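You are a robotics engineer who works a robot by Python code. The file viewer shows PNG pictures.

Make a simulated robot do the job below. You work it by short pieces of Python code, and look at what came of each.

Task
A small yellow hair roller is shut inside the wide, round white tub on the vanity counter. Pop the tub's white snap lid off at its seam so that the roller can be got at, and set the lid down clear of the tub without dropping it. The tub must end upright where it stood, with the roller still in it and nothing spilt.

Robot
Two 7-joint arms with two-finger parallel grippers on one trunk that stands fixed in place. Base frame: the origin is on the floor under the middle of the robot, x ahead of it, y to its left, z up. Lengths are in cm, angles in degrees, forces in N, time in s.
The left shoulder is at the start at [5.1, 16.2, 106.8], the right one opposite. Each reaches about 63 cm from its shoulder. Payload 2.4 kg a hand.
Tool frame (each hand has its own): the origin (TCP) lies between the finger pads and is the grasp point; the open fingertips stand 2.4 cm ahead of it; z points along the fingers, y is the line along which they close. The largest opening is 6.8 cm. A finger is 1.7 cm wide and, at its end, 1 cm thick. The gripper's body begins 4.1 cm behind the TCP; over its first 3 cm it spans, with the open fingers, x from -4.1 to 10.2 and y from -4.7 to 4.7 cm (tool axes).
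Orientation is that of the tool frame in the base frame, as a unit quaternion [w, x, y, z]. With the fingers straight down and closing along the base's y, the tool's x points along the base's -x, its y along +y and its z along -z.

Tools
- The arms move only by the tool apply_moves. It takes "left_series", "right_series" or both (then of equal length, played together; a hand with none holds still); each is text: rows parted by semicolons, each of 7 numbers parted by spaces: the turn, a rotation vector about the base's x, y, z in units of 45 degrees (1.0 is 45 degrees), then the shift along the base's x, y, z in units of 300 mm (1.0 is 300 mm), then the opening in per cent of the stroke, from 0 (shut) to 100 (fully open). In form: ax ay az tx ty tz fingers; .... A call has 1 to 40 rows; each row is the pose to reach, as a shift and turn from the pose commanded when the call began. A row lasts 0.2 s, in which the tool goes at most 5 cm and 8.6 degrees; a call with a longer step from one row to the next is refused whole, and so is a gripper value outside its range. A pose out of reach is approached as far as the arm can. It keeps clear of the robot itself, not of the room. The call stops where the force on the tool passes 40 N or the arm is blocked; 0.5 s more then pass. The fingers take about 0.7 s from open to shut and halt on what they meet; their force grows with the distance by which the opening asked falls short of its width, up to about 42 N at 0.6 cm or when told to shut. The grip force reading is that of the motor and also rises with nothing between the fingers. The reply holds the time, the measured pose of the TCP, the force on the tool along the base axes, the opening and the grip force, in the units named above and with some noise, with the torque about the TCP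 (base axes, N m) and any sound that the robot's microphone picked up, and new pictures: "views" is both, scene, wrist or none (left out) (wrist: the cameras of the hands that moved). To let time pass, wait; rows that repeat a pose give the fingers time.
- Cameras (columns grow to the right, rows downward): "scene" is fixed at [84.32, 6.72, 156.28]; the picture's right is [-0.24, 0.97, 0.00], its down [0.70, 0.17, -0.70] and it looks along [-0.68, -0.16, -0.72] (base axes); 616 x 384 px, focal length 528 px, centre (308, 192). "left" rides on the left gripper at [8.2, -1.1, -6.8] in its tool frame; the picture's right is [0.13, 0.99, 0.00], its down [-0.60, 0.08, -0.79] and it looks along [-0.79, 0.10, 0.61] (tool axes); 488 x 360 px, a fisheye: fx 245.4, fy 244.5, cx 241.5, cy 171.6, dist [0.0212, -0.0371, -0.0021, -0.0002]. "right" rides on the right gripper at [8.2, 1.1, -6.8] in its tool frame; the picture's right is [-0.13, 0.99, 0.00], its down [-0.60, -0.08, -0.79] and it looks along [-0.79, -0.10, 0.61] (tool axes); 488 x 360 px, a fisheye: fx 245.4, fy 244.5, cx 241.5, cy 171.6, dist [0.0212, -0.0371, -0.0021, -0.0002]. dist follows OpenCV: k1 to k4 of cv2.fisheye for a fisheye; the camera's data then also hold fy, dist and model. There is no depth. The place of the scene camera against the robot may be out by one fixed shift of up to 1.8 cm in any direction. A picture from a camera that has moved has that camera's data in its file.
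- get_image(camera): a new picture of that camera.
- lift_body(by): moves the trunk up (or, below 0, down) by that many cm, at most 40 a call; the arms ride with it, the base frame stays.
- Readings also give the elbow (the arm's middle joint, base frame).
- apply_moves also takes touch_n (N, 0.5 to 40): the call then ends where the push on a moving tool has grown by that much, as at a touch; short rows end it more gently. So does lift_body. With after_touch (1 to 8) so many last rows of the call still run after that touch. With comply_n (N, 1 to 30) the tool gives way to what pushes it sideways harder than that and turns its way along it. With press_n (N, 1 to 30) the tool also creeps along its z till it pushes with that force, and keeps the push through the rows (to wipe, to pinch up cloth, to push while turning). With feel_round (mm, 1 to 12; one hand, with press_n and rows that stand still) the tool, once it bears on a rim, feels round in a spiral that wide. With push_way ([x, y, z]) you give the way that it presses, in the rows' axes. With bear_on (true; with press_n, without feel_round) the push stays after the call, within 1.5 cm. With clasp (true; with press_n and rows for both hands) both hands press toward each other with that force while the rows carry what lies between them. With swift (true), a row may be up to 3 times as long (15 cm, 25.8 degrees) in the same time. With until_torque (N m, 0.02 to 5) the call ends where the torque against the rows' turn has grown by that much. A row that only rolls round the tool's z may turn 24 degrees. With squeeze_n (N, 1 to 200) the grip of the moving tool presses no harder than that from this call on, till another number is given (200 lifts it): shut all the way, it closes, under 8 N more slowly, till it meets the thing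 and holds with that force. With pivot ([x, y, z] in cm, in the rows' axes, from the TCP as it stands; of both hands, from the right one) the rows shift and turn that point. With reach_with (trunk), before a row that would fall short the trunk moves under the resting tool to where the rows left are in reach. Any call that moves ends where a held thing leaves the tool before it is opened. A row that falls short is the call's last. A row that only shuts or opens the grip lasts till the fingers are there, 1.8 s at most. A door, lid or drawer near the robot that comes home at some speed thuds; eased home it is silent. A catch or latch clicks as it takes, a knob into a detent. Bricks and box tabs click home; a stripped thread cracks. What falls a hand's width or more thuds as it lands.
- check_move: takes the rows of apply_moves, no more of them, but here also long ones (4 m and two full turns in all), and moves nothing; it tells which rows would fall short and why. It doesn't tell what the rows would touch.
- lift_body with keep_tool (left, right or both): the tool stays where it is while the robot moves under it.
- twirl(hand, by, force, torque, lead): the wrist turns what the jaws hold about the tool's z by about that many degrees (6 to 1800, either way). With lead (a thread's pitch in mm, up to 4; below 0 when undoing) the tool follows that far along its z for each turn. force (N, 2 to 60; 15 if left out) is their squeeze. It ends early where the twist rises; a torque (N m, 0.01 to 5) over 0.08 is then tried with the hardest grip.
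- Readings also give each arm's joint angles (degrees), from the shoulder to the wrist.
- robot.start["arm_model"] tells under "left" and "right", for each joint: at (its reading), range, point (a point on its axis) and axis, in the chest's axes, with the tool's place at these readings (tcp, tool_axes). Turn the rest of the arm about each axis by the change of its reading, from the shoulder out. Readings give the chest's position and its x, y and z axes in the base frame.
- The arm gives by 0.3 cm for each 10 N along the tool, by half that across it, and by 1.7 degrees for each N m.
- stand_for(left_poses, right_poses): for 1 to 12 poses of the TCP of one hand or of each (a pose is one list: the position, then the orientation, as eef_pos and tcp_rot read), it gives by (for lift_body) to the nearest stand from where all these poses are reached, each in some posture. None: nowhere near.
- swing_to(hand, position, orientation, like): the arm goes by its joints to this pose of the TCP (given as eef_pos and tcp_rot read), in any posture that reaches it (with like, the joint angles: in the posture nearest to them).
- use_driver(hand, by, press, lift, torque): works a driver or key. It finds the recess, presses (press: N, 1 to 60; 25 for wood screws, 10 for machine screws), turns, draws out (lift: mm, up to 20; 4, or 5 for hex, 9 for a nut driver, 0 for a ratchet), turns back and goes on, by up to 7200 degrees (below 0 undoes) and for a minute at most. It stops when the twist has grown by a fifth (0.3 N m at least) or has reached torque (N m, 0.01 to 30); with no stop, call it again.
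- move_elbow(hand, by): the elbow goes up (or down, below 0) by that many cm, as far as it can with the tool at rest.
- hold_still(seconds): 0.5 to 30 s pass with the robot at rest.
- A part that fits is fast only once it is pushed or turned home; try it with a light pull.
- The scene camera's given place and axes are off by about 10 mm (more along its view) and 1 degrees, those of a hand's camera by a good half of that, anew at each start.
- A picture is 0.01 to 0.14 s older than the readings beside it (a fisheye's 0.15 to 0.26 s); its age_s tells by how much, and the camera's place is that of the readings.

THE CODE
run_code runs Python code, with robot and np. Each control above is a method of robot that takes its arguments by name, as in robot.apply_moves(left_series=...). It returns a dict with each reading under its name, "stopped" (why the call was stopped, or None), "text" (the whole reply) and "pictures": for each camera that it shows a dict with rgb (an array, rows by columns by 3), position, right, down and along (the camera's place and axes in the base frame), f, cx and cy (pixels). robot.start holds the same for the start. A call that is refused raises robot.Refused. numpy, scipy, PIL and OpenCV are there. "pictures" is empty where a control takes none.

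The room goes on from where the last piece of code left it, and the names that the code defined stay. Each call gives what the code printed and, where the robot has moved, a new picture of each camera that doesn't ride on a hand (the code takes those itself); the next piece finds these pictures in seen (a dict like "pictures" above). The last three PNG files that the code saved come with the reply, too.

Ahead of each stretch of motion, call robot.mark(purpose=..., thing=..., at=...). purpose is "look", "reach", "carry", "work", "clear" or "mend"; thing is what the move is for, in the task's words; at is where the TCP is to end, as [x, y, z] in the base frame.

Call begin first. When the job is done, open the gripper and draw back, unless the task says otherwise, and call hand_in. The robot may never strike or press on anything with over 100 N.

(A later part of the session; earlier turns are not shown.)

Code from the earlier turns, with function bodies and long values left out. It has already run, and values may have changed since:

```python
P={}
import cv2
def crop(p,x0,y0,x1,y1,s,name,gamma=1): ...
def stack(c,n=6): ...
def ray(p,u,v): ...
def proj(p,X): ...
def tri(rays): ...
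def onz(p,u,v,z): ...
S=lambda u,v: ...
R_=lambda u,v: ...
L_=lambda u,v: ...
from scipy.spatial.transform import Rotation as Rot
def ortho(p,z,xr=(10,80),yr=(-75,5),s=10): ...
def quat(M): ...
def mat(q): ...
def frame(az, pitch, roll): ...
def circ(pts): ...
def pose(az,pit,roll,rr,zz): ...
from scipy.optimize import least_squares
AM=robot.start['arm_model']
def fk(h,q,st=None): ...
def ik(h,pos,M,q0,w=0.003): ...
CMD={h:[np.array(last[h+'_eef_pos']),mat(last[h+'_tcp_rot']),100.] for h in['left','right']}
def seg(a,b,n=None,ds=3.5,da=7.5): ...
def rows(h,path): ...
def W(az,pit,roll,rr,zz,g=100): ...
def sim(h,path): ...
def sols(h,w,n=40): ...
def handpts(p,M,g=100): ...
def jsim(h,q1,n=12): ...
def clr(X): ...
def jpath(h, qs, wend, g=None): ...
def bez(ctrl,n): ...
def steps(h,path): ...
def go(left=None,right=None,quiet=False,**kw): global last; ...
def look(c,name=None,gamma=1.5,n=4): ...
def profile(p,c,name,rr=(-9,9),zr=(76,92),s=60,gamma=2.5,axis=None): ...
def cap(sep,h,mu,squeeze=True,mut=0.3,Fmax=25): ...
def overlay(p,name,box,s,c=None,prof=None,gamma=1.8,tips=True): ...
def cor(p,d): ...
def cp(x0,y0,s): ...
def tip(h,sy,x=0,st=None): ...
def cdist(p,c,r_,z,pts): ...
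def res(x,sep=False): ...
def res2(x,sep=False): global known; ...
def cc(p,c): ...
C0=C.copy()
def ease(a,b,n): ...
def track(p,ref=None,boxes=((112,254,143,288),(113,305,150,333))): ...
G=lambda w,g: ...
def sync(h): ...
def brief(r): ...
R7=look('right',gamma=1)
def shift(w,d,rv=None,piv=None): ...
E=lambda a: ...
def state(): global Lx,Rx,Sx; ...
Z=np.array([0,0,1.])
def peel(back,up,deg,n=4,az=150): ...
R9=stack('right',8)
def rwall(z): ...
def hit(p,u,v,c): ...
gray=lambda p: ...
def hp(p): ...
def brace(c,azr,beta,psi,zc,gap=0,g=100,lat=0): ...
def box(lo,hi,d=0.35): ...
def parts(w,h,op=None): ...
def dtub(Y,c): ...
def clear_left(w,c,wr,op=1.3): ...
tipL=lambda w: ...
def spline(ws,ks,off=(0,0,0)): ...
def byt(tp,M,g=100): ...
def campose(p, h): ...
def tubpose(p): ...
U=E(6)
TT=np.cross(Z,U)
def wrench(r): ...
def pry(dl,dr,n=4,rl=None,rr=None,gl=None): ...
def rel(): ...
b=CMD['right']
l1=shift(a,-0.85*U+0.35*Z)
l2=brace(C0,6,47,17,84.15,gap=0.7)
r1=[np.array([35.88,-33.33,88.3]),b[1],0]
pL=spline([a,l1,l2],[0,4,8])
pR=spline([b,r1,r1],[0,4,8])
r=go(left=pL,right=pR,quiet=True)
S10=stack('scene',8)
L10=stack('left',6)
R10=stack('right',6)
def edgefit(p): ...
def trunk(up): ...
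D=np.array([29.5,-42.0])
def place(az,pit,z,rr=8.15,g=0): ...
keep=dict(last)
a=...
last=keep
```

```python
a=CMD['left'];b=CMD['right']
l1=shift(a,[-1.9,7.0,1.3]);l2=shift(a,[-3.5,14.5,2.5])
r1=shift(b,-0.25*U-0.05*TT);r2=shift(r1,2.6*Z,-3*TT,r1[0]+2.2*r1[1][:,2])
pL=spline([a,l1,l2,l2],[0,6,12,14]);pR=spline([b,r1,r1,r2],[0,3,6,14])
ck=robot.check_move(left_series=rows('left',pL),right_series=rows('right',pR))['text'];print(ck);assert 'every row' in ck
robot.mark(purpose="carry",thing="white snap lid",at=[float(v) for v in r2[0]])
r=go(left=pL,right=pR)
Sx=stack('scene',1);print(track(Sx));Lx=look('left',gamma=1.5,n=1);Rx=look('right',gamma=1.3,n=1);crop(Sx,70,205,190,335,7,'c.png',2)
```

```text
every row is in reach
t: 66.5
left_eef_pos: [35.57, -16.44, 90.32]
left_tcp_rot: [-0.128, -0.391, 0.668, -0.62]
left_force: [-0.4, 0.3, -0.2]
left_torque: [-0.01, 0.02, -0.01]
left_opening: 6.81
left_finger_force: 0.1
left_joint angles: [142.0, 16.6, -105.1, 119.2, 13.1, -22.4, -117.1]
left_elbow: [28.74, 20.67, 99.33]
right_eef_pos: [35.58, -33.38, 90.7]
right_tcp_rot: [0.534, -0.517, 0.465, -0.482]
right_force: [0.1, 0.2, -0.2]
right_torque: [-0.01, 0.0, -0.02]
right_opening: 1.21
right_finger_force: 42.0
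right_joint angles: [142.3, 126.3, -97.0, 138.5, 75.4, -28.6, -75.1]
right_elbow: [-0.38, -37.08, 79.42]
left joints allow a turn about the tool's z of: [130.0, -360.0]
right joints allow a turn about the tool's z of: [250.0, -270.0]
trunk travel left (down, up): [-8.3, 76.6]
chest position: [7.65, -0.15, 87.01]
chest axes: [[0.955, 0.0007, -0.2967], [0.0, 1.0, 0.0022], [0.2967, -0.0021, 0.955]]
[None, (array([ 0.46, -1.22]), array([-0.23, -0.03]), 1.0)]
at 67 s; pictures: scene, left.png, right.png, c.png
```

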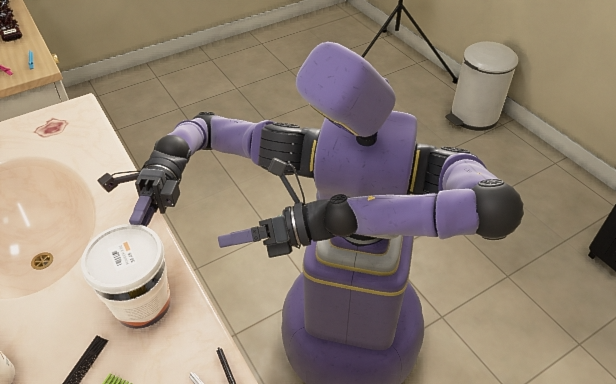

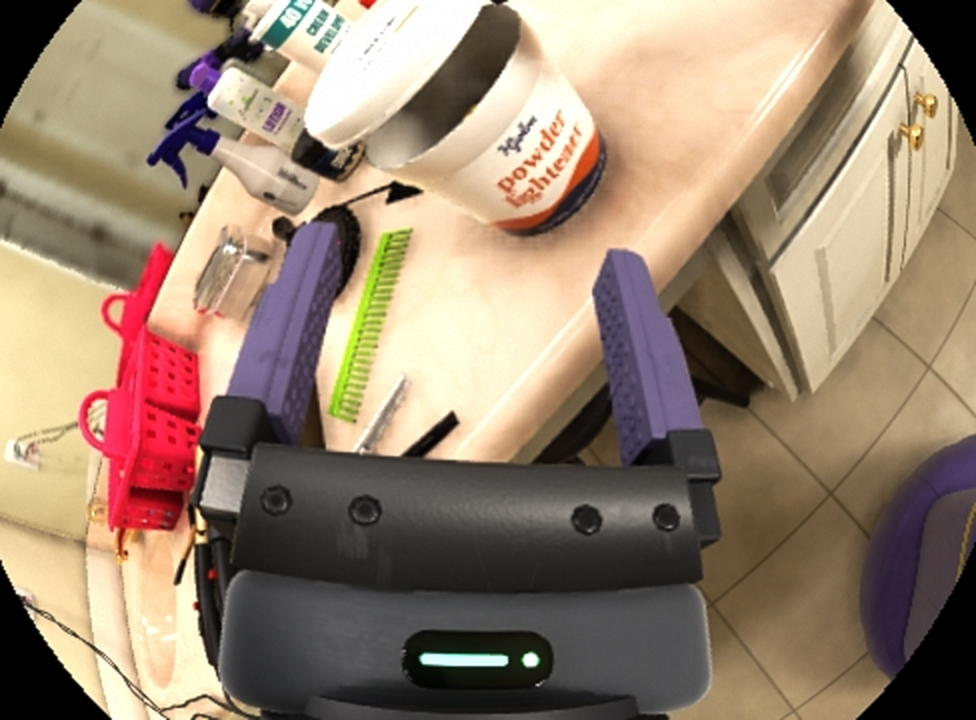

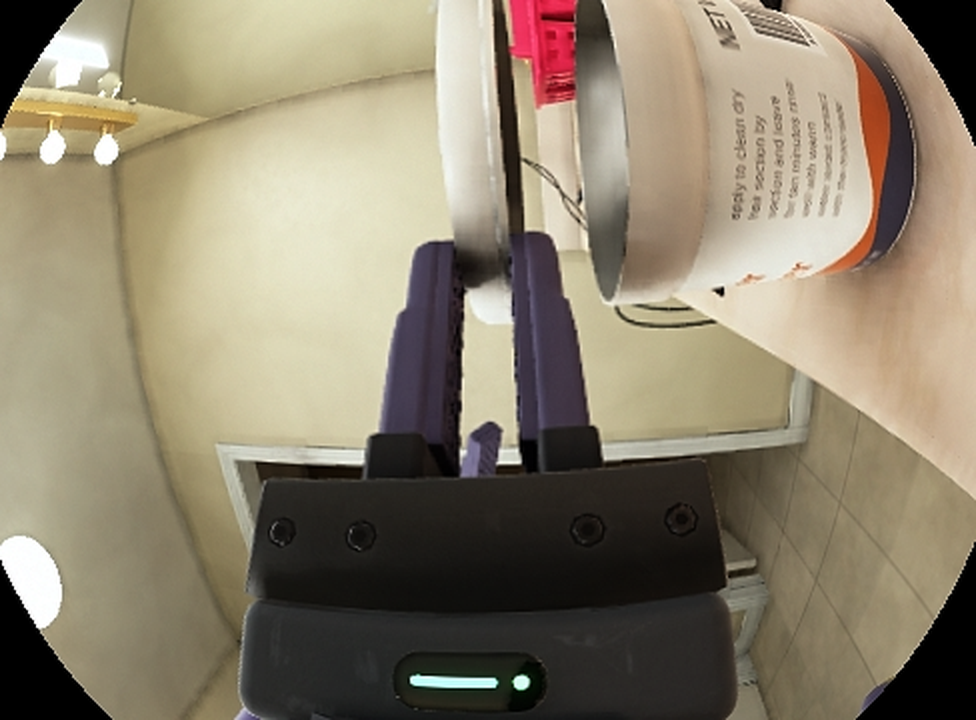

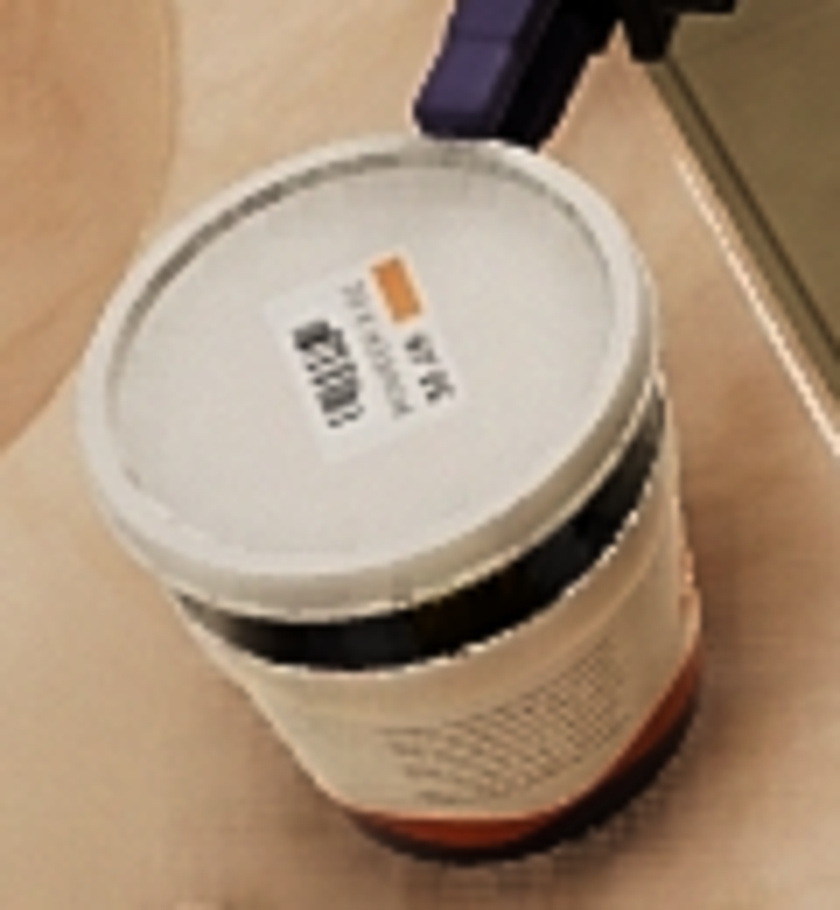

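```python
R11=Rx;L11=Lx;S11=Sx
keep=dict(last)
def family(h,w,n=30):
    out=[]
    for m,q in sols(h,w,n):
        if all(np.abs(q-o[1]).max()>20 for o in out):out.append((m,q))
    return out
for up,az in((10,-25),(14,-25),(20,-25),(14,-35),(20,-45)):
    last={**keep,**trunk(up)};print('up',up,'az',az)
    for m,q in family('right',place(az,4,79,9))[:8]:print('  ',round(m),q.round(0),'el',fk('right',q)[2][3].round(0))
last=keep
print('now')
for m,q in family('right',CMD['right'],60):print('  ',round(m),q.round(0),'el',fk('right',q)[2][3].round(0))
```

```text
up 10 az -25
   8 [-49.   5.  45. 136. -24.   0. -25.] el [-13. -20.  84.]
   8 [-49.   5.  45. 136.  35.   0. -84.] el [-13. -20.  84.]
   8 [  -8.  106.  -76.  136.  -65. -105.   65.] el [  9. -40. 100.]
   8 [  62.  112. -131.  136.  106.   83. -123.] el [  0. -39. 100.]
   8 [  33.  107. -110.  136.  -70.  -94.   61.] el [  5. -40. 101.]
   8 [ -50.    6.   44.  136.   89.    1. -138.] el [-13. -21.  84.]
   8 [  46.  -12.  120.  136. -114.  105.   16.] el [ 19. -14.  76.]
   5 [  32.  -18.  109.  136.   71.  -91. -158.] el [ 14. -11.  74.]
up 14 az -25
   17 [-42.   1.  42. 127. -42.   7. -16.] el [-11. -19.  85.]
   17 [  31.   96. -110.  127.  113.   97. -120.] el [  5. -40. 100.]
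   17 [  41.   96. -119.  127.  -68.  -96.   60.] el [  5. -40. 100.]
   17 [ -49.    9.   36.  127.   55.    9. -109.] el [-13. -22.  87.]
   17 [  21.   96. -100.  127.  -67.  -98.   61.] el [  6. -40. 100.]
   12 [ 155.   83.  123.  127.  116.  103. -117.] el [  8. -40. 100.]
   6 [ -34.   -7.   49.  127.  103.  -18. -166.] el [ -9. -15.  82.]
   6 [-60.  27.  28. 127. -94. -30.  49.] el [-13. -28.  92.]
up 20 az -25
   28 [-35.  77. -39. 111. -71. -87.  59.] el [  2. -39. 100.]
   27 [ -39.   76.  -34.  111.  108.   86. -122.] el [  1. -39. 100.]
   20 [  2.  81. -81. 111. -66. -95.  62.] el [  5. -40. 101.]
   17 [  24.   81. -105.  111.  -63.  -98.   63.] el [  6. -40. 101.]
   17 [-32.  -5.  43. 111. 135. -19. 155.] el [ -9. -16.  87.]
   16 [-29.  -7.  46. 111. -54.  22. -18.] el [ -8. -15.  86.]
   15 [  33.   81. -116.  111.  118.  100. -116.] el [  7. -40. 101.]
   13 [ -53.   35.   12.  111. -100.  -41.   55.] el [-10. -31.  95.]
up 14 az -35
   12 [-35.  -9.  38. 132.   3.  -4. -73.] el [ -9. -14.  82.]
   12 [-38.  -6.  36. 132. -41.  -6. -26.] el [-10. -16.  83.]
   9 [ -27.   90.  -46.  132.  123.  106. -129.] el [  7. -40.  98.]
   9 [  40.   90. -113.  132.  -57. -106.   51.] el [  7. -40.  98.]
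   9 [  -4.   90.  -69.  132.  123.  106. -129.] el [  7. -40.  98.]
   9 [  40.   90. -113.  132.  123.  106. -129.] el [  7. -40.  98.]
   9 [ -31.  -14.   43.  132.   57.   -9. -129.] el [ -8. -12.  82.]
   3 [ 142.   90.  144.  132.  123.  106. -129.] el [  7. -40.  98.]
up 20 az -45
   27 [-32.  52. -21. 117. -66. -84.  30.] el [ -3. -35.  93.]
   27 [-38.  30.  -2. 117. -76. -61.  22.] el [ -8. -28.  90.]
   27 [-35.   5.  15. 117. -87. -34.  17.] el [ -9. -19.  87.]
   9 [   2.   70.  -68.  117.  -51. -106.   43.] el [  5. -38.  96.]
   8 [ -33.   -1.   20.  117.   89.   28. -164.] el [ -9. -17.  87.]
   4 [  22.   71.  -92.  117.  135.  111. -132.] el [  8. -38.  97.]
   4 [166. 114. 132. 117. -56. -99.  39.] el [  2. -37.  95.]
   2 [  32.   70. -104.  117.  -42. -113.   51.] el [  9. -38.  97.]
now
   7 [ 93. 128. -72. 137. -19.  -5.  30.] el [ -3. -37.  90.]
   7 [ 99. 127. -75. 137.  23.  -6. -14.] el [ -3. -37.  89.]
   7 [ 89. 129. -70. 137. -43.  -7.  55.] el [ -3. -36.  91.]
   7 [109. 126. -80. 137.  58. -10. -51.] el [ -3. -37.  86.]
   7 [136. 125. -94. 137.  74. -25. -72.] el [ -1. -37.  81.]
   6 [ 58. 140. -59. 138. 105.  30. -84.] el [ -1. -34. 100.]
   6 [-39.  55.  83. 138.  75. -28. -74.] el [ -0. -37.  80.]
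   6 [  8.  45.  62. 138.  74. -60. -87.] el [  8. -35.  71.]
   6 [ 38.  30.  57. 138.  68. -88. -97.] el [ 18. -30.  69.]
   6 [   8.   45.   62.  138. -106.   61.   93.] el [  8. -35.  71.]
   6 [ -17.   52.   72.  138. -104.   42.   99.] el [  3. -37.  75.]
   6 [163.   2. 108. 138. 121. 109. -52.] el [ 23. -20. 106.]
   4 [ -62.   55.   96.  138. -112.   15.  118.] el [ -2. -37.  84.]
   0 [-66.  55.  98. 138.  64. -13. -58.] el [ -2. -37.  85.]
   0 [ 157.    0.  105.  138.  -55. -115.  132.] el [ 25. -19. 104.]
at 67 s; pictures: none, as the robot has not moved
```

```python
def ike(h,w,q0,el=None,we=0.02):
    rg=np.array(AM[h]['range']);q0=np.clip(q0,rg[:,0]+.1,rg[:,1]-.1)
    def f(q):
        p,Rr,pts=fk(h,q);return np.r_[p-w[0],Rot.from_matrix(Rr@w[1].T).as_rotvec()*30,0.003*(q-q0),0 if el is None else we*(pts[3][2]-el)]
    s=least_squares(f,q0,bounds=(rg[:,0],rg[:,1]),max_nfev=60);return s.x,np.linalg.norm(s.fun[:6])
q=np.array(keep['right_joint angles'])
for up in range(0,18,2):
    last={**keep,**trunk(up)};q,e=ike('right',CMD['right'],q);print(up,q.round(0),round(e,2),fk('right',q)[2][3].round(0))
q16=q.copy()
LID=np.array([0,0,8.15])
def lidw(c,z,az,pit,g=0):return [np.r_[c,z]-8.15*E(az),frame(az,pit,90),g]
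def carry():return spline([CMD['right'],lidw([36,-38],90.8,-8,0),lidw([30.3,-41.7],87.5,-22,2.5),lidw(D,81.3,-30,4)],[0,6,12,18],LID)
for el in(None,95,100,105):
    q=q16.copy()
    if el:
        for z in np.linspace(fk('right',q)[2][3][2],el,10):q,e=ike('right',CMD['right'],q,z,.1)
    print('elbow',el,q.round(0))
    for k,w in enumerate(carry()+[lidw(D,79,-30,4)]):
        q,e=ike('right',w,q)
        if k%3==0:print('   ',q.round(0),round(e,2),fk('right',q)[2][3].round(0))
last=keep
print(robot.check_move(right_series=rows('right',carry()))['text'])
```

```text
0 [142. 125. -98. 138.  75. -29. -74.] 0.0 [ -0. -37.  80.]
2 [ 142.  127. -104.  138.   71.  -25.  -75.] 0.0 [ -1. -37.  81.]
4 [ 142.  128. -110.  137.   67.  -22.  -76.] 0.0 [ -1. -37.  82.]
6 [ 142.  130. -116.  137.   64.  -19.  -78.] 0.0 [ -2. -36.  83.]
8 [ 142.  131. -122.  135.   61.  -15.  -79.] 0.0 [ -2. -36.  85.]
10 [ 143.  131. -128.  133.   59.  -12.  -81.] 0.0 [ -3. -36.  86.]
12 [ 143.  132. -134.  131.   57.   -9.  -83.] 0.0 [ -3. -35.  88.]
14 [ 143.  132. -139.  128.   55.   -5.  -85.] 0.0 [ -3. -35.  89.]
16 [ 144.  132. -145.  124.   54.   -1.  -87.] 0.0 [ -3. -35.  91.]
elbow None [ 144.  132. -145.  124.   54.   -1.  -87.]
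    [ 141.  135. -141.  127.   54.   -2.  -87.] 0.0 [ -5. -34.  91.]
    [ 134.  145. -134.  132.   53.   -3.  -88.] 0.0 [ -8. -32.  91.]
    [ 120.  147. -131.  136.  -65.   -9.   33.] 0.01 [-11. -31.  94.]
    [ 109.  147. -133.  137.  -77.  -23.   45.] 0.0 [-13. -31.  98.]
    [ 110.  147. -141.  137.  -74.  -32.   38.] 0.0 [-13. -31.  97.]
    [ 114.  147. -147.  135.  -72.  -35.   33.] 1.1 [-12. -31.  96.]
    [ 116.  147. -147.  129.  -72.  -30.   36.] 4.66 [-12. -31.  95.]
elbow 95 [ 143.  131. -144.  124.   14.   -0.  -47.]
    [ 140.  134. -141.  127.   14.   -1.  -47.] 0.0 [ -5. -35.  91.]
    [ 132.  144. -134.  132.   13.   -2.  -48.] 0.0 [ -8. -32.  91.]
    [ 120.  147. -131.  136.  -65.   -9.   33.] 0.01 [-11. -31.  94.]
    [ 109.  147. -133.  137.  -77.  -23.   45.] 0.0 [-13. -31.  98.]
    [ 110.  147. -141.  137.  -74.  -32.   38.] 0.0 [-13. -31.  97.]
    [ 114.  147. -147.  135.  -72.  -35.   33.] 1.1 [-12. -31.  96.]
    [ 116.  147. -147.  129.  -72.  -30.   36.] 4.66 [-12. -31.  95.]
elbow 100 [ 111.  112. -132.  125.  -82.  -27.   63.]
    [ 109.  116. -130.  127.  -82.  -26.   61.] 0.0 [ -2. -39. 100.]
    [ 105.  127. -128.  132.  -81.  -27.   57.] 0.0 [ -7. -37. 100.]
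    [ 101.  135. -128.  136.  -78.  -29.   53.] 0.0 [ -9. -35. 101.]
    [ 100.  140. -133.  137.  -78.  -34.   49.] 0.0 [-11. -33. 101.]
    [ 103.  140. -141.  137.  -75.  -40.   42.] 0.0 [-11. -33.  99.]
    [ 114.  147. -147.  135.  -72.  -35.   33.] 1.1 [-12. -31.  96.]
    [ 116.  147. -147.  129.  -72.  -30.   36.] 4.66 [-12. -31.  95.]
elbow 105 [ 63. 105. -96. 124. -79. -43.  67.]
    [ 63. 108. -98. 127. -78. -46.  67.] 0.0 [  2. -40. 105.]
    [  61.  115. -103.  132.  -77.  -53.   65.] 0.0 [ -1. -39. 107.]
    [  60.  120. -108.  136.  -76.  -59.   63.] 0.0 [ -2. -38. 108.]
    [  59.  121. -117.  137.  -74.  -67.   60.] 0.0 [ -3. -38. 108.]
    [  61.  115. -124.  137.  -70.  -76.   55.] 0.0 [ -1. -39. 107.]
    [  63.  105. -131.  134.  -65.  -87.   53.] 0.0 [  2. -40. 104.]
    [  60.   88. -136.  124.  -59. -100.   58.] 0.0 [  7. -40. 100.]
right hand would fall short: row 6, 7, 8, 9, 10, 11, 12, 13, 14, 15, 16, 17, 18 (row 6: joint 4 at its end (1 is at the shoulder); short by 1.2 cm and 3.0 degrees; the last pose is in reach with the trunk moved by 10.0 cm; with reach_with the robot looks for a place from which the rows are in reach)
at 67 s; pictures: scene
```

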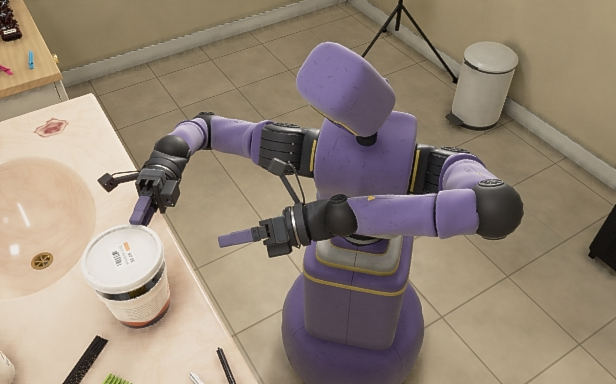

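```python
q=np.array(keep['right_joint angles'])
for z in np.linspace(80,94,10):q,e=ike('right',CMD['right'],q,z,.5)
print(q.round(0),fk('right',q)[2][3].round(0))
for up in range(4,18,4):
    last={**keep,**trunk(up)};q,e=ike('right',CMD['right'],q);print(up,q.round(0),round(e,2),fk('right',q)[2][3].round(0))
for w in carry()+[lidw(D,79,-30,4)]:q,e=ike('right',w,q)
print(q.round(0),e);last=keep
assert e<0.3
robot.mark(purpose="carry",thing="white snap lid",at=[float(v) for v in lidw(D,79.3,-30,4)[0]])
r=robot.move_elbow(hand='right',by=16);last={**last,**r};print(r['text'])
```

```text
[ 79. 132. -65. 137. -64. -13.  79.] [ -3. -36.  94.]
4 [ 75. 126. -75. 137. -67. -21.  73.] 0.0 [ -2. -37.  97.]
8 [ 72. 120. -84. 135. -71. -28.  69.] 0.0 [ -1. -38. 100.]
12 [ 69. 113. -92. 131. -75. -36.  67.] 0.0 [  1. -39. 102.]
16 [ 66. 105. -98. 124. -79. -43.  67.] 0.0 [  3. -40. 104.]
[  64.   88. -140.  124.  -59. -101.   58.] 0.0008171349394568411
t: 69.2
left_eef_pos: [35.56, -16.44, 90.33]
left_tcp_rot: [-0.128, -0.391, 0.668, -0.62]
left_force: [0.5, 0.0, -0.6]
left_torque: [0.0, 0.08, 0.03]
left_opening: 6.81
left_finger_force: 0.0
left_joint angles: [142.0, 16.6, -104.9, 119.2, 13.5, -22.4, -117.5]
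left_elbow: [28.9, 20.29, 99.44]
right_eef_pos: [35.58, -33.41, 90.68]
right_tcp_rot: [0.533, -0.517, 0.466, -0.481]
right_force: [0.7, -0.6, -1.3]
right_torque: [0.01, -0.02, -0.01]
right_opening: 1.21
right_finger_force: 42.8
right_joint angles: [95.9, 129.0, -72.9, 138.4, -9.3, -4.9, 20.0]
right_elbow: [-3.65, -36.3, 89.61]
right hand out of reach, approached as far as the arm can: row 1
trunk travel left (down, up): [-8.3, 76.6]
chest position: [7.66, -0.14, 86.96]
chest axes: [[0.9548, 0.0006, -0.2971], [0.0, 1.0, 0.0021], [0.2971, -0.002, 0.9548]]
at 69 s; pictures: scene
```

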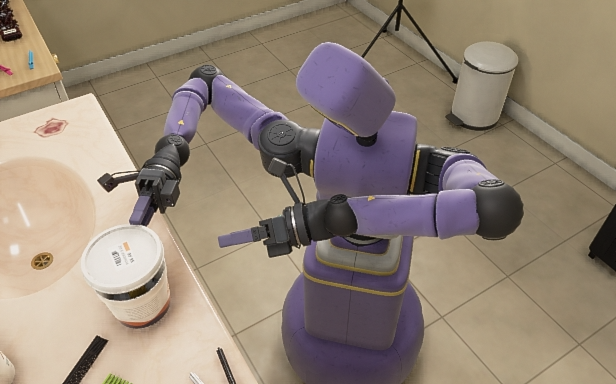

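```python
r=robot.lift_body(by=17,keep_tool='right');last={**last,**r};print(r['text'])
Rx=look('right',gamma=1.3,n=1);print(campose(Rx,'right')[0],CMD['right'][0])
sync('left')
print(robot.check_move(right_series=rows('right',carry()+[lidw(D,79,-30,4)]))['text'])
```

```text
t: 72.0
left_eef_pos: [35.53, -16.38, 105.39]
left_tcp_rot: [-0.126, -0.388, 0.671, -0.62]
left_force: [-0.3, -0.1, 0.2]
left_torque: [-0.01, -0.02, -0.04]
left_opening: 6.81
left_finger_force: 0.0
left_joint angles: [131.1, 16.4, -106.9, 111.5, 10.2, -15.6, -118.2]
left_elbow: [25.98, 20.66, 113.56]
right_eef_pos: [35.51, -33.3, 90.74]
right_tcp_rot: [0.532, -0.519, 0.467, -0.48]
right_force: [1.0, -0.3, -1.3]
right_torque: [-0.02, 0.04, 0.01]
right_opening: 1.21
right_finger_force: 41.8
right_joint angles: [140.3, 130.3, -141.8, 126.4, -33.8, -1.6, 3.0]
right_elbow: [-3.43, -35.58, 91.1]
right hand out of reach, approached as far as the arm can: row 1
trunk travel left (down, up): [-23.6, 61.4]
chest position: [4.26, -0.24, 102.27]
chest axes: [[0.987, 0.0004, -0.161], [0.0, 1.0, 0.0021], [0.161, -0.0021, 0.987]]
[ 35.56376719 -33.30746618  90.69229264] [ 35.63659595 -33.40585821  90.78482143]
every row is in reach
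at 72 s; pictures: scene, right.png
```

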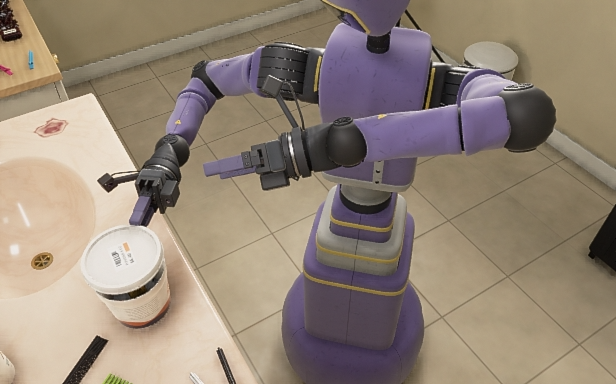

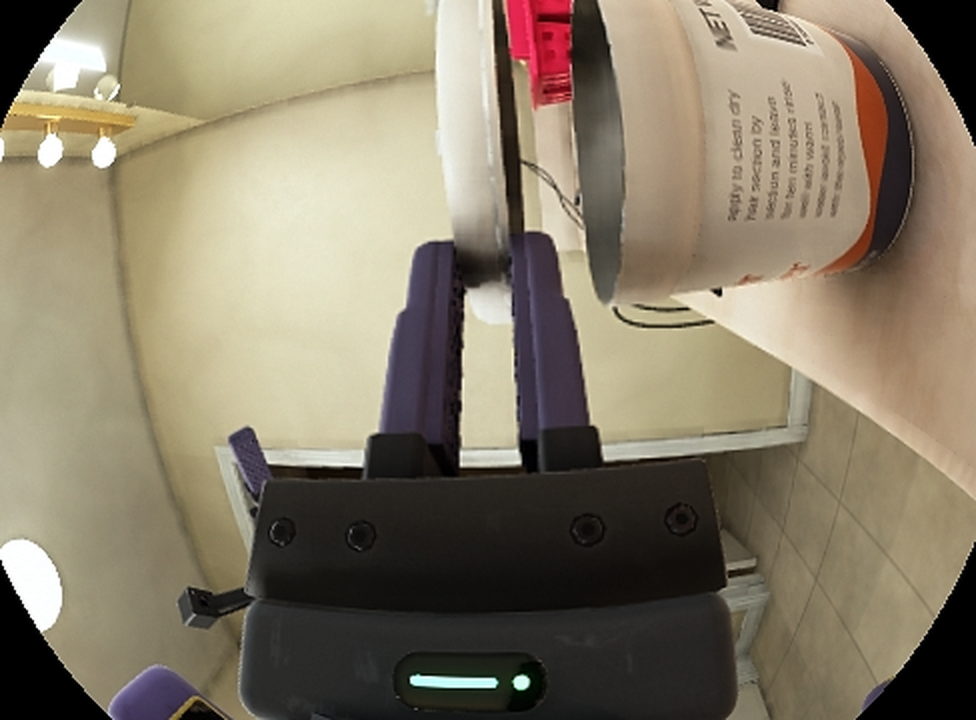

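```python
Sc=cc(P['scene'],'scene')
print([onz(Sc,u,v,76.7)[:2].round(1) for u,v in[(93,95),(259.5,383)]])
def dcount(Y):
    e=(Y[:,0]-Y[:,1]-61.0)/2**.5
    return np.hypot(np.maximum(-e,0),np.maximum(Y[:,2]-77.1,0)).min()
for azp in(-30,-36):
    pR=spline([CMD['right'],lidw([36,-38],90.8,-9,0),lidw([30.3,-41.7],87.5,azp*.75,2.5),lidw(D,81,azp,4)],[0,6,12,18],LID)
    e1=lidw(D,79.2,azp,4,28);e2=shift(e1,-2*E(azp)-0.8*Z);e3=shift(e1,-4*E(azp)+1.5*Z);e4=shift(e1,-4*E(azp)+6*Z)
    print(azp,robot.check_move(right_series=rows('right',pR+[e1,e2,e3,e4]))['text'],steps('right',pR))
    for w in pR[3::3]+[e1,e2]:
        Dp=parts(w,'right',1.3);lc=w[0]+8.15*w[1][:,2]
        print(lc.round(1),round(np.linalg.norm(lc[:2]-C0)-11.7,1),' '.join('%s %.1f/%.1f'%(k,dcount(v),dtub(v,C0).min()) for k,v in Dp.items()))
```

```text
[array([ -9.3, -71.3]), array([52.3, -8.9])]
-30 every row is in reach (np.float64(1.6089137633145514), np.float64(2.612170895612218))
[ 38.3 -36.4  90.9] -4.9 f+ 11.7/5.7 f- 14.4/6.8 rail 9.5/11.6 motor 11.9/11.5 wrist 10.1/15.8 cam 11.1/16.2
[ 34.8 -38.8  90.6] -0.7 f+ 11.5/9.2 f- 14.3/9.9 rail 9.4/14.8 motor 11.9/14.2 wrist 10.5/18.6 cam 11.1/20.2
[ 31.5 -41.   88.8] 3.3 f+ 9.9/12.5 f- 12.6/12.6 rail 8.2/17.7 motor 10.8/16.7 wrist 10.2/21.0 cam 9.6/23.8
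[ 30.1 -41.8  86.3] 4.9 f+ 7.6/13.7 f- 10.2/13.6 rail 6.5/18.4 motor 9.0/17.2 wrist 9.4/21.5 cam 7.6/25.0
[ 29.6 -42.   83. ] 5.4 f+ 4.4/14.4 f- 7.1/13.8 rail 4.8/18.2 motor 6.8/17.0 wrist 8.4/21.1 cam 5.3/25.2
[ 29.5 -42.   78.6] 5.6 f+ 0.1/15.2 f- 2.7/14.8 rail 4.1/18.2 motor 4.8/17.5 wrist 7.9/21.0 cam 3.6/25.9
[ 27.8 -41.   77.8] 6.5 f+ 0.0/16.6 f- 1.9/16.3 rail 6.0/19.9 motor 6.7/19.4 wrist 9.8/23.0 cam 5.4/27.5
-36 right hand would fall short: row 22 (row 22: joint 4 at its end (1 is at the shoulder); short by 1.5 cm and 0.0 degrees; the last pose is in reach with the trunk moved by 5.0 cm; with reach_with the robot looks for a place from which the rows are in reach) (np.float64(1.625146778485222), np.float64(3.3757547177520077))
[ 38.3 -36.4  90.9] -4.9 f+ 11.7/5.7 f- 14.4/6.8 rail 9.5/11.6 motor 11.9/11.6 wrist 10.1/15.9 cam 11.1/16.2
[ 34.8 -38.8  90.6] -0.7 f+ 11.5/9.2 f- 14.3/9.8 rail 9.4/14.8 motor 11.9/14.2 wrist 10.6/18.6 cam 11.1/20.2
[ 31.5 -41.   88.8] 3.3 f+ 9.9/12.3 f- 12.6/12.4 rail 8.3/17.3 motor 10.8/16.2 wrist 10.5/20.5 cam 9.6/23.6
[ 30.1 -41.8  86.3] 4.9 f+ 7.6/13.3 f- 10.2/13.2 rail 6.8/17.7 motor 9.1/16.4 wrist 9.9/20.6 cam 8.0/24.6
[ 29.6 -42.   83. ] 5.4 f+ 4.4/13.9 f- 7.1/13.3 rail 5.2/17.3 motor 6.9/16.0 wrist 9.1/20.0 cam 6.2/24.7
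[ 29.5 -42.   78.6] 5.5 f+ 0.1/14.6 f- 2.7/14.3 rail 4.6/17.3 motor 5.0/16.5 wrist 8.6/19.9 cam 4.9/25.4
[ 27.9 -40.8  77.8] 6.3 f+ 0.2/16.0 f- 1.9/15.7 rail 6.5/19.0 motor 6.9/18.4 wrist 10.5/21.8 cam 6.8/26.9
at 72 s; pictures: scene
```

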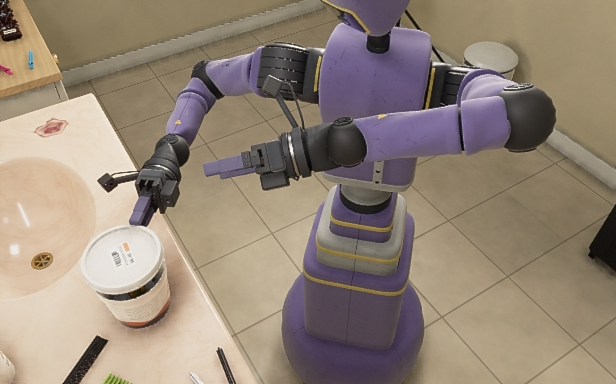

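```python
azp=-30
pR=spline([CMD['right'],lidw([36,-38],91,-9,0),lidw([30.3,-41.7],87.5,azp*.75,2.5),lidw(D,81.3,azp,3.5),lidw(D,80.8,azp,3.5)],[0,7,13,19,21],LID)
ck=robot.check_move(right_series=rows('right',pR))['text'];print(ck);assert 'every row' in ck
robot.mark(purpose="carry",thing="white snap lid",at=[float(v) for v in lidw(D,79.3,azp,4)[0]])
r=go(right=pR)
Sx=stack('scene',2);print(track(Sx));Lx=look('left',gamma=1.8,n=2);Rx=look('right',gamma=1.3,n=2);crop(Sx,60,150,220,340,5,'c.png',1.3)
print(campose(Rx,'right')[0],CMD['right'][0])
```

```text
every row is in reach
t: 76.4
left_eef_pos: [35.59, -16.46, 105.48]
left_tcp_rot: [-0.128, -0.391, 0.67, -0.618]
left_force: [0.3, 0.5, 0.8]
left_torque: [-0.04, -0.02, -0.02]
left_opening: 6.81
left_finger_force: 0.0
left_joint angles: [131.1, 16.4, -106.9, 111.2, 10.5, -15.2, -118.0]
left_elbow: [26.6, 20.72, 114.09]
right_eef_pos: [22.32, -37.82, 80.64]
right_tcp_rot: [0.345, -0.364, 0.63, -0.594]
right_force: [0.6, -0.6, -0.3]
right_torque: [-0.03, 0.03, 0.01]
right_opening: 1.21
right_finger_force: 42.1
right_joint angles: [76.0, 97.9, -147.7, 129.9, -64.1, -94.1, 52.9]
right_elbow: [3.07, -40.15, 101.11]
right joints allow a turn about the tool's z of: [120.0, -220.0]
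trunk travel left (down, up): [-23.6, 61.4]
chest position: [4.27, -0.15, 102.36]
chest axes: [[0.9871, 0.0004, -0.1603], [0.0, 1.0, 0.0023], [0.1603, -0.0022, 0.9871]]
[(array([-2.47, 10.25]), array([1.88, 0.54]), 0.22), (array([ 0.44, -1.24]), array([-0.23, -0.04]), 1.0)]
[ 22.23234782 -37.89737625  80.76126642] [ 22.44189296 -37.925       80.8       ]
at 76 s; pictures: scene, left.png, right.png, c.png
```

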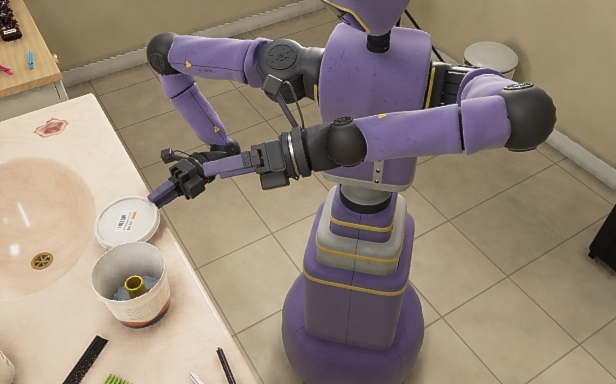

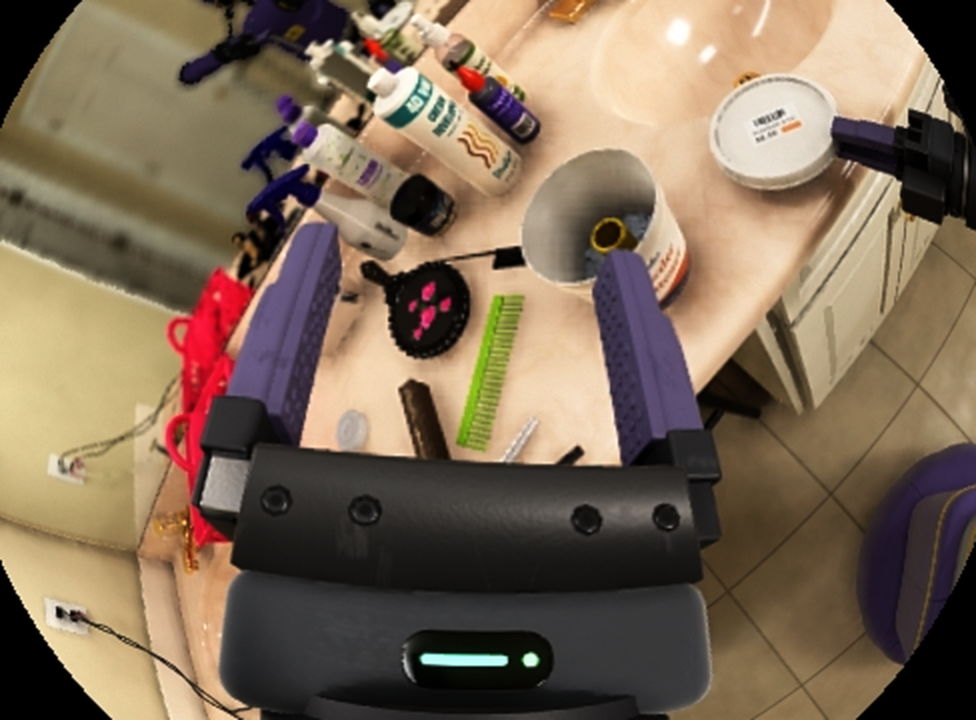

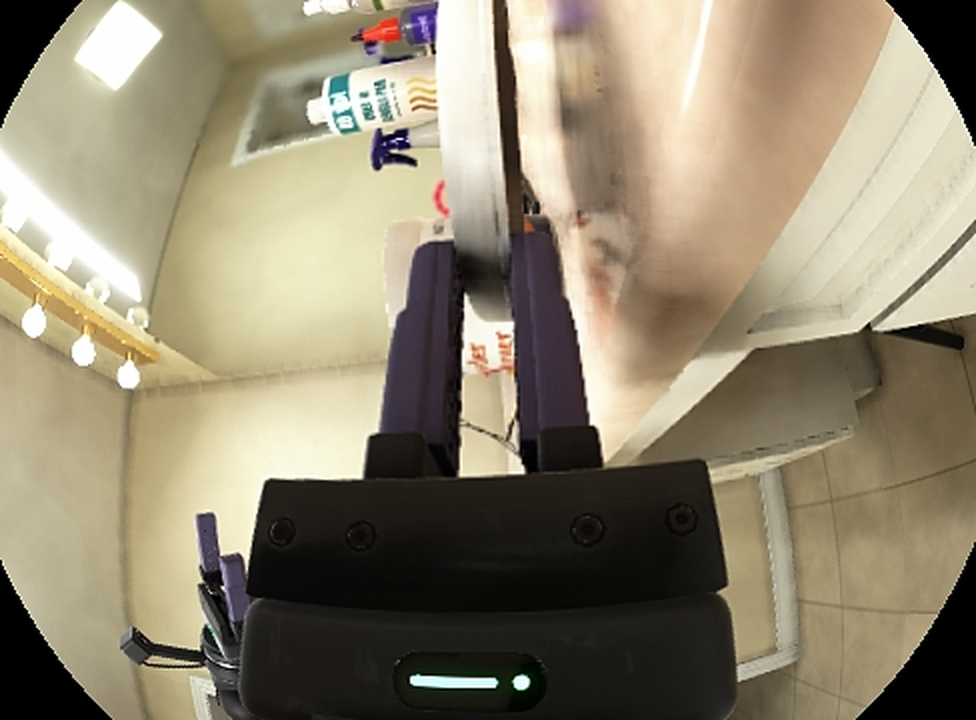

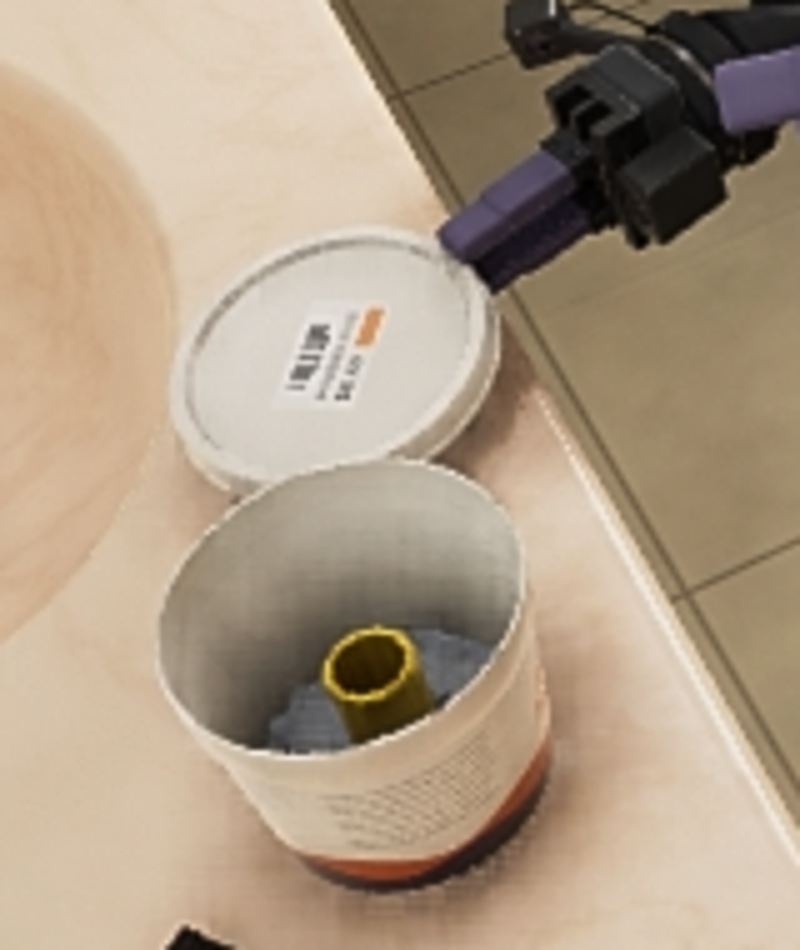

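```python
a=CMD['right'];w=shift(a,[0.3,-0.05,-1.65])
pR=seg(a,w,7)
print(robot.check_move(right_series=rows('right',pR))['text'])
robot.mark(purpose="carry",thing="white snap lid",at=[float(v) for v in w[0]])
r=go(right=pR,touch_n=2.0)
Sx=stack('scene',2);Lx=look('left',gamma=1.8,n=2);Rx=look('right',gamma=1.3,n=2);crop(Sx,60,150,220,340,5,'c.png',1.3)
print(campose(Rx,'right')[0],CMD['right'][0])
```

```text
every row is in reach
t: 78.1
left_eef_pos: [35.6, -16.46, 105.48]
left_tcp_rot: [-0.128, -0.391, 0.67, -0.618]
left_force: [0.7, -0.7, 0.4]
left_torque: [-0.01, -0.02, 0.0]
left_opening: 6.81
left_finger_force: 0.0
left_joint angles: [131.2, 16.4, -106.9, 111.3, 10.5, -15.2, -117.9]
left_elbow: [26.6, 20.72, 114.09]
right_eef_pos: [22.64, -38.04, 79.16]
right_tcp_rot: [0.345, -0.364, 0.63, -0.594]
right_force: [-1.0, 0.9, 0.8]
right_torque: [-0.02, -0.08, -0.03]
right_opening: 1.21
right_finger_force: 42.3
right_joint angles: [72.9, 90.5, -148.1, 125.7, -60.8, -99.8, 56.5]
right_elbow: [5.65, -40.18, 99.48]
right joints allow a turn about the tool's z of: [110.0, -220.0]
trunk travel left (down, up): [-23.6, 61.4]
chest position: [4.29, -0.15, 102.36]
chest axes: [[0.987, 0.0004, -0.1605], [0.0, 1.0, 0.0023], [0.1605, -0.0022, 0.987]]
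[ 22.5312817  -38.00737507  79.13312409] [ 22.74189296 -37.975       79.15      ]
at 78 s; pictures: scene, left.png, right.png, c.png
```

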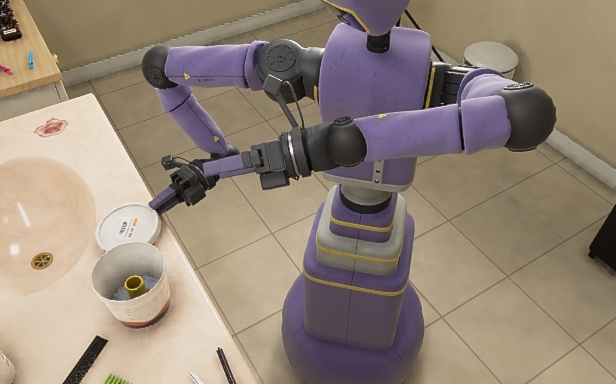

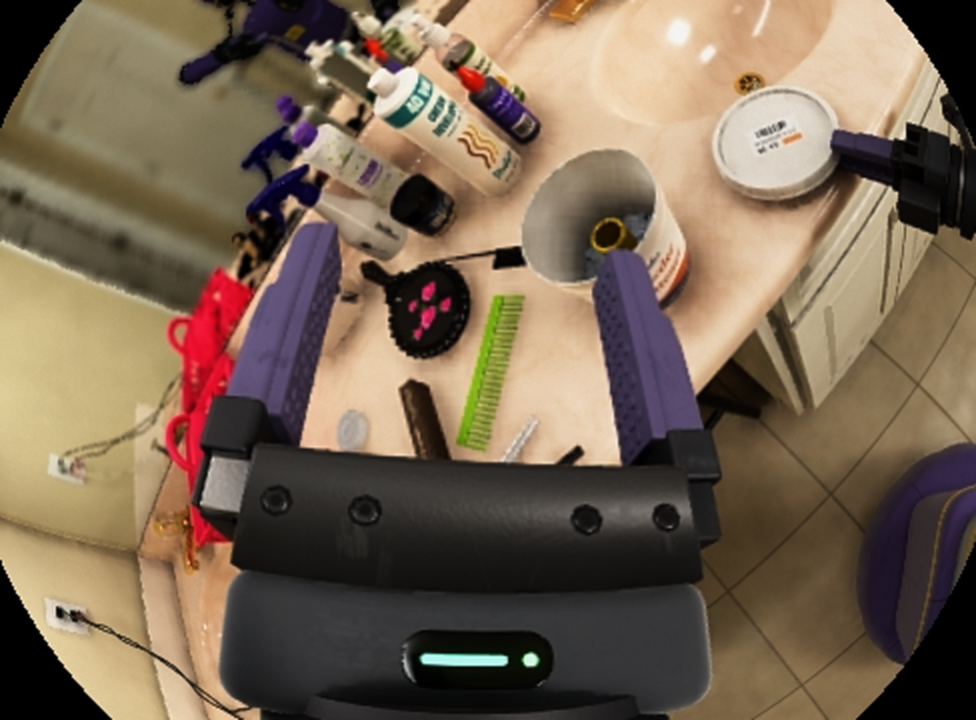

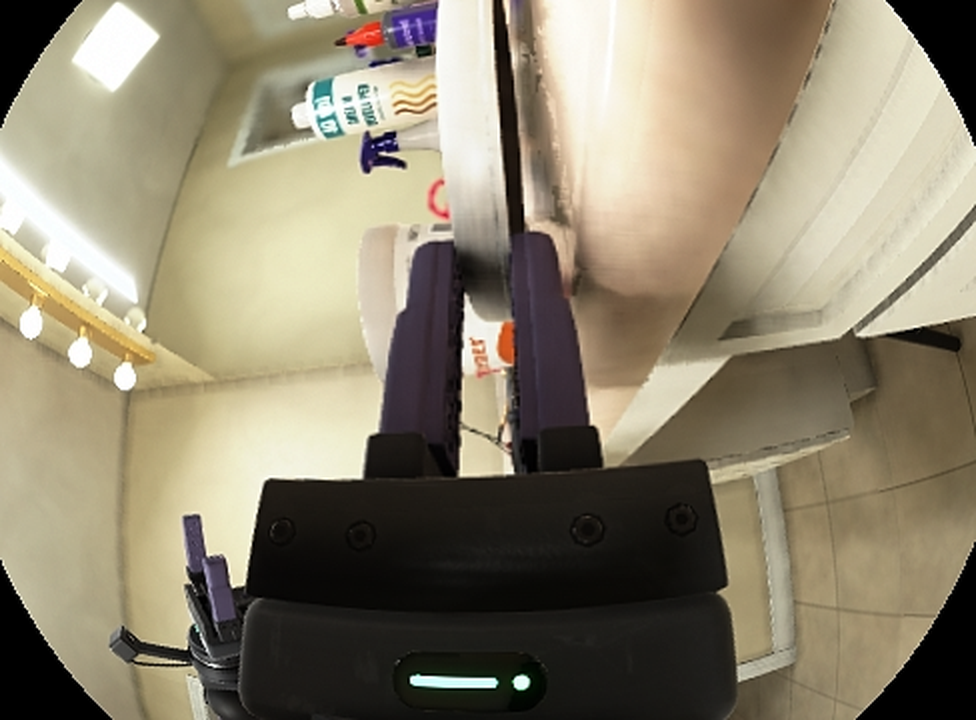

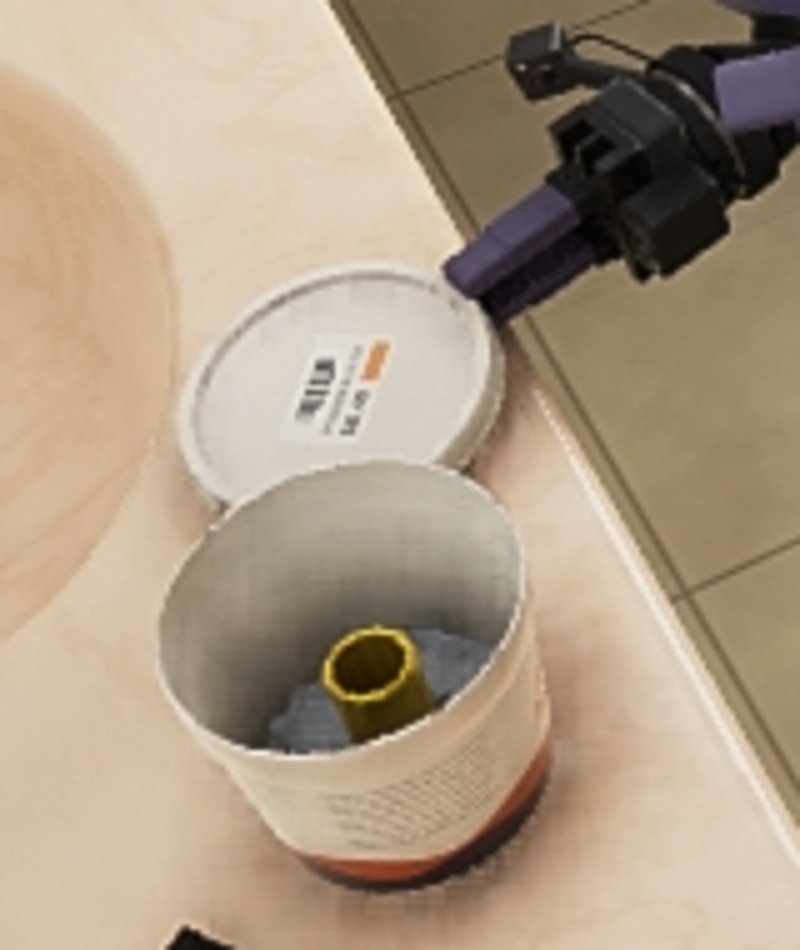

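```python
a=CMD['right'];o=G(shift(a,0.05*Z),26);w=G(shift(a,-1.5*E(azp)-0.05*Z),26)
pR=[o,o]+seg(o,w,4)
ck=robot.check_move(right_series=rows('right',pR))['text'];print(ck);assert 'every row' in ck
robot.mark(purpose="clear",thing="white snap lid",at=[float(v) for v in w[0]])
r=go(right=pR,quiet=True);brief(r)
Sx=stack('scene',2);Lx=look('left',gamma=1.8,n=2);Rx=look('right',gamma=1.3,n=2);crop(Sx,60,150,220,340,5,'c.png',1.3)
```

```text
every row is in reach
left [35.61, -16.46, 105.48] F [-0.3, -0.3, -0.1] T [0.01, 0.01, 0.01] open 6.81 grip 0.1
right [21.36, -37.17, 79.06] F [2.9, -1.6, 3.1] T [-0.06, -0.08, 0.01] open 1.8 grip 0.0
stopped None ['t: 80.0']
at 80 s; pictures: scene, left.png, right.png, c.png
```

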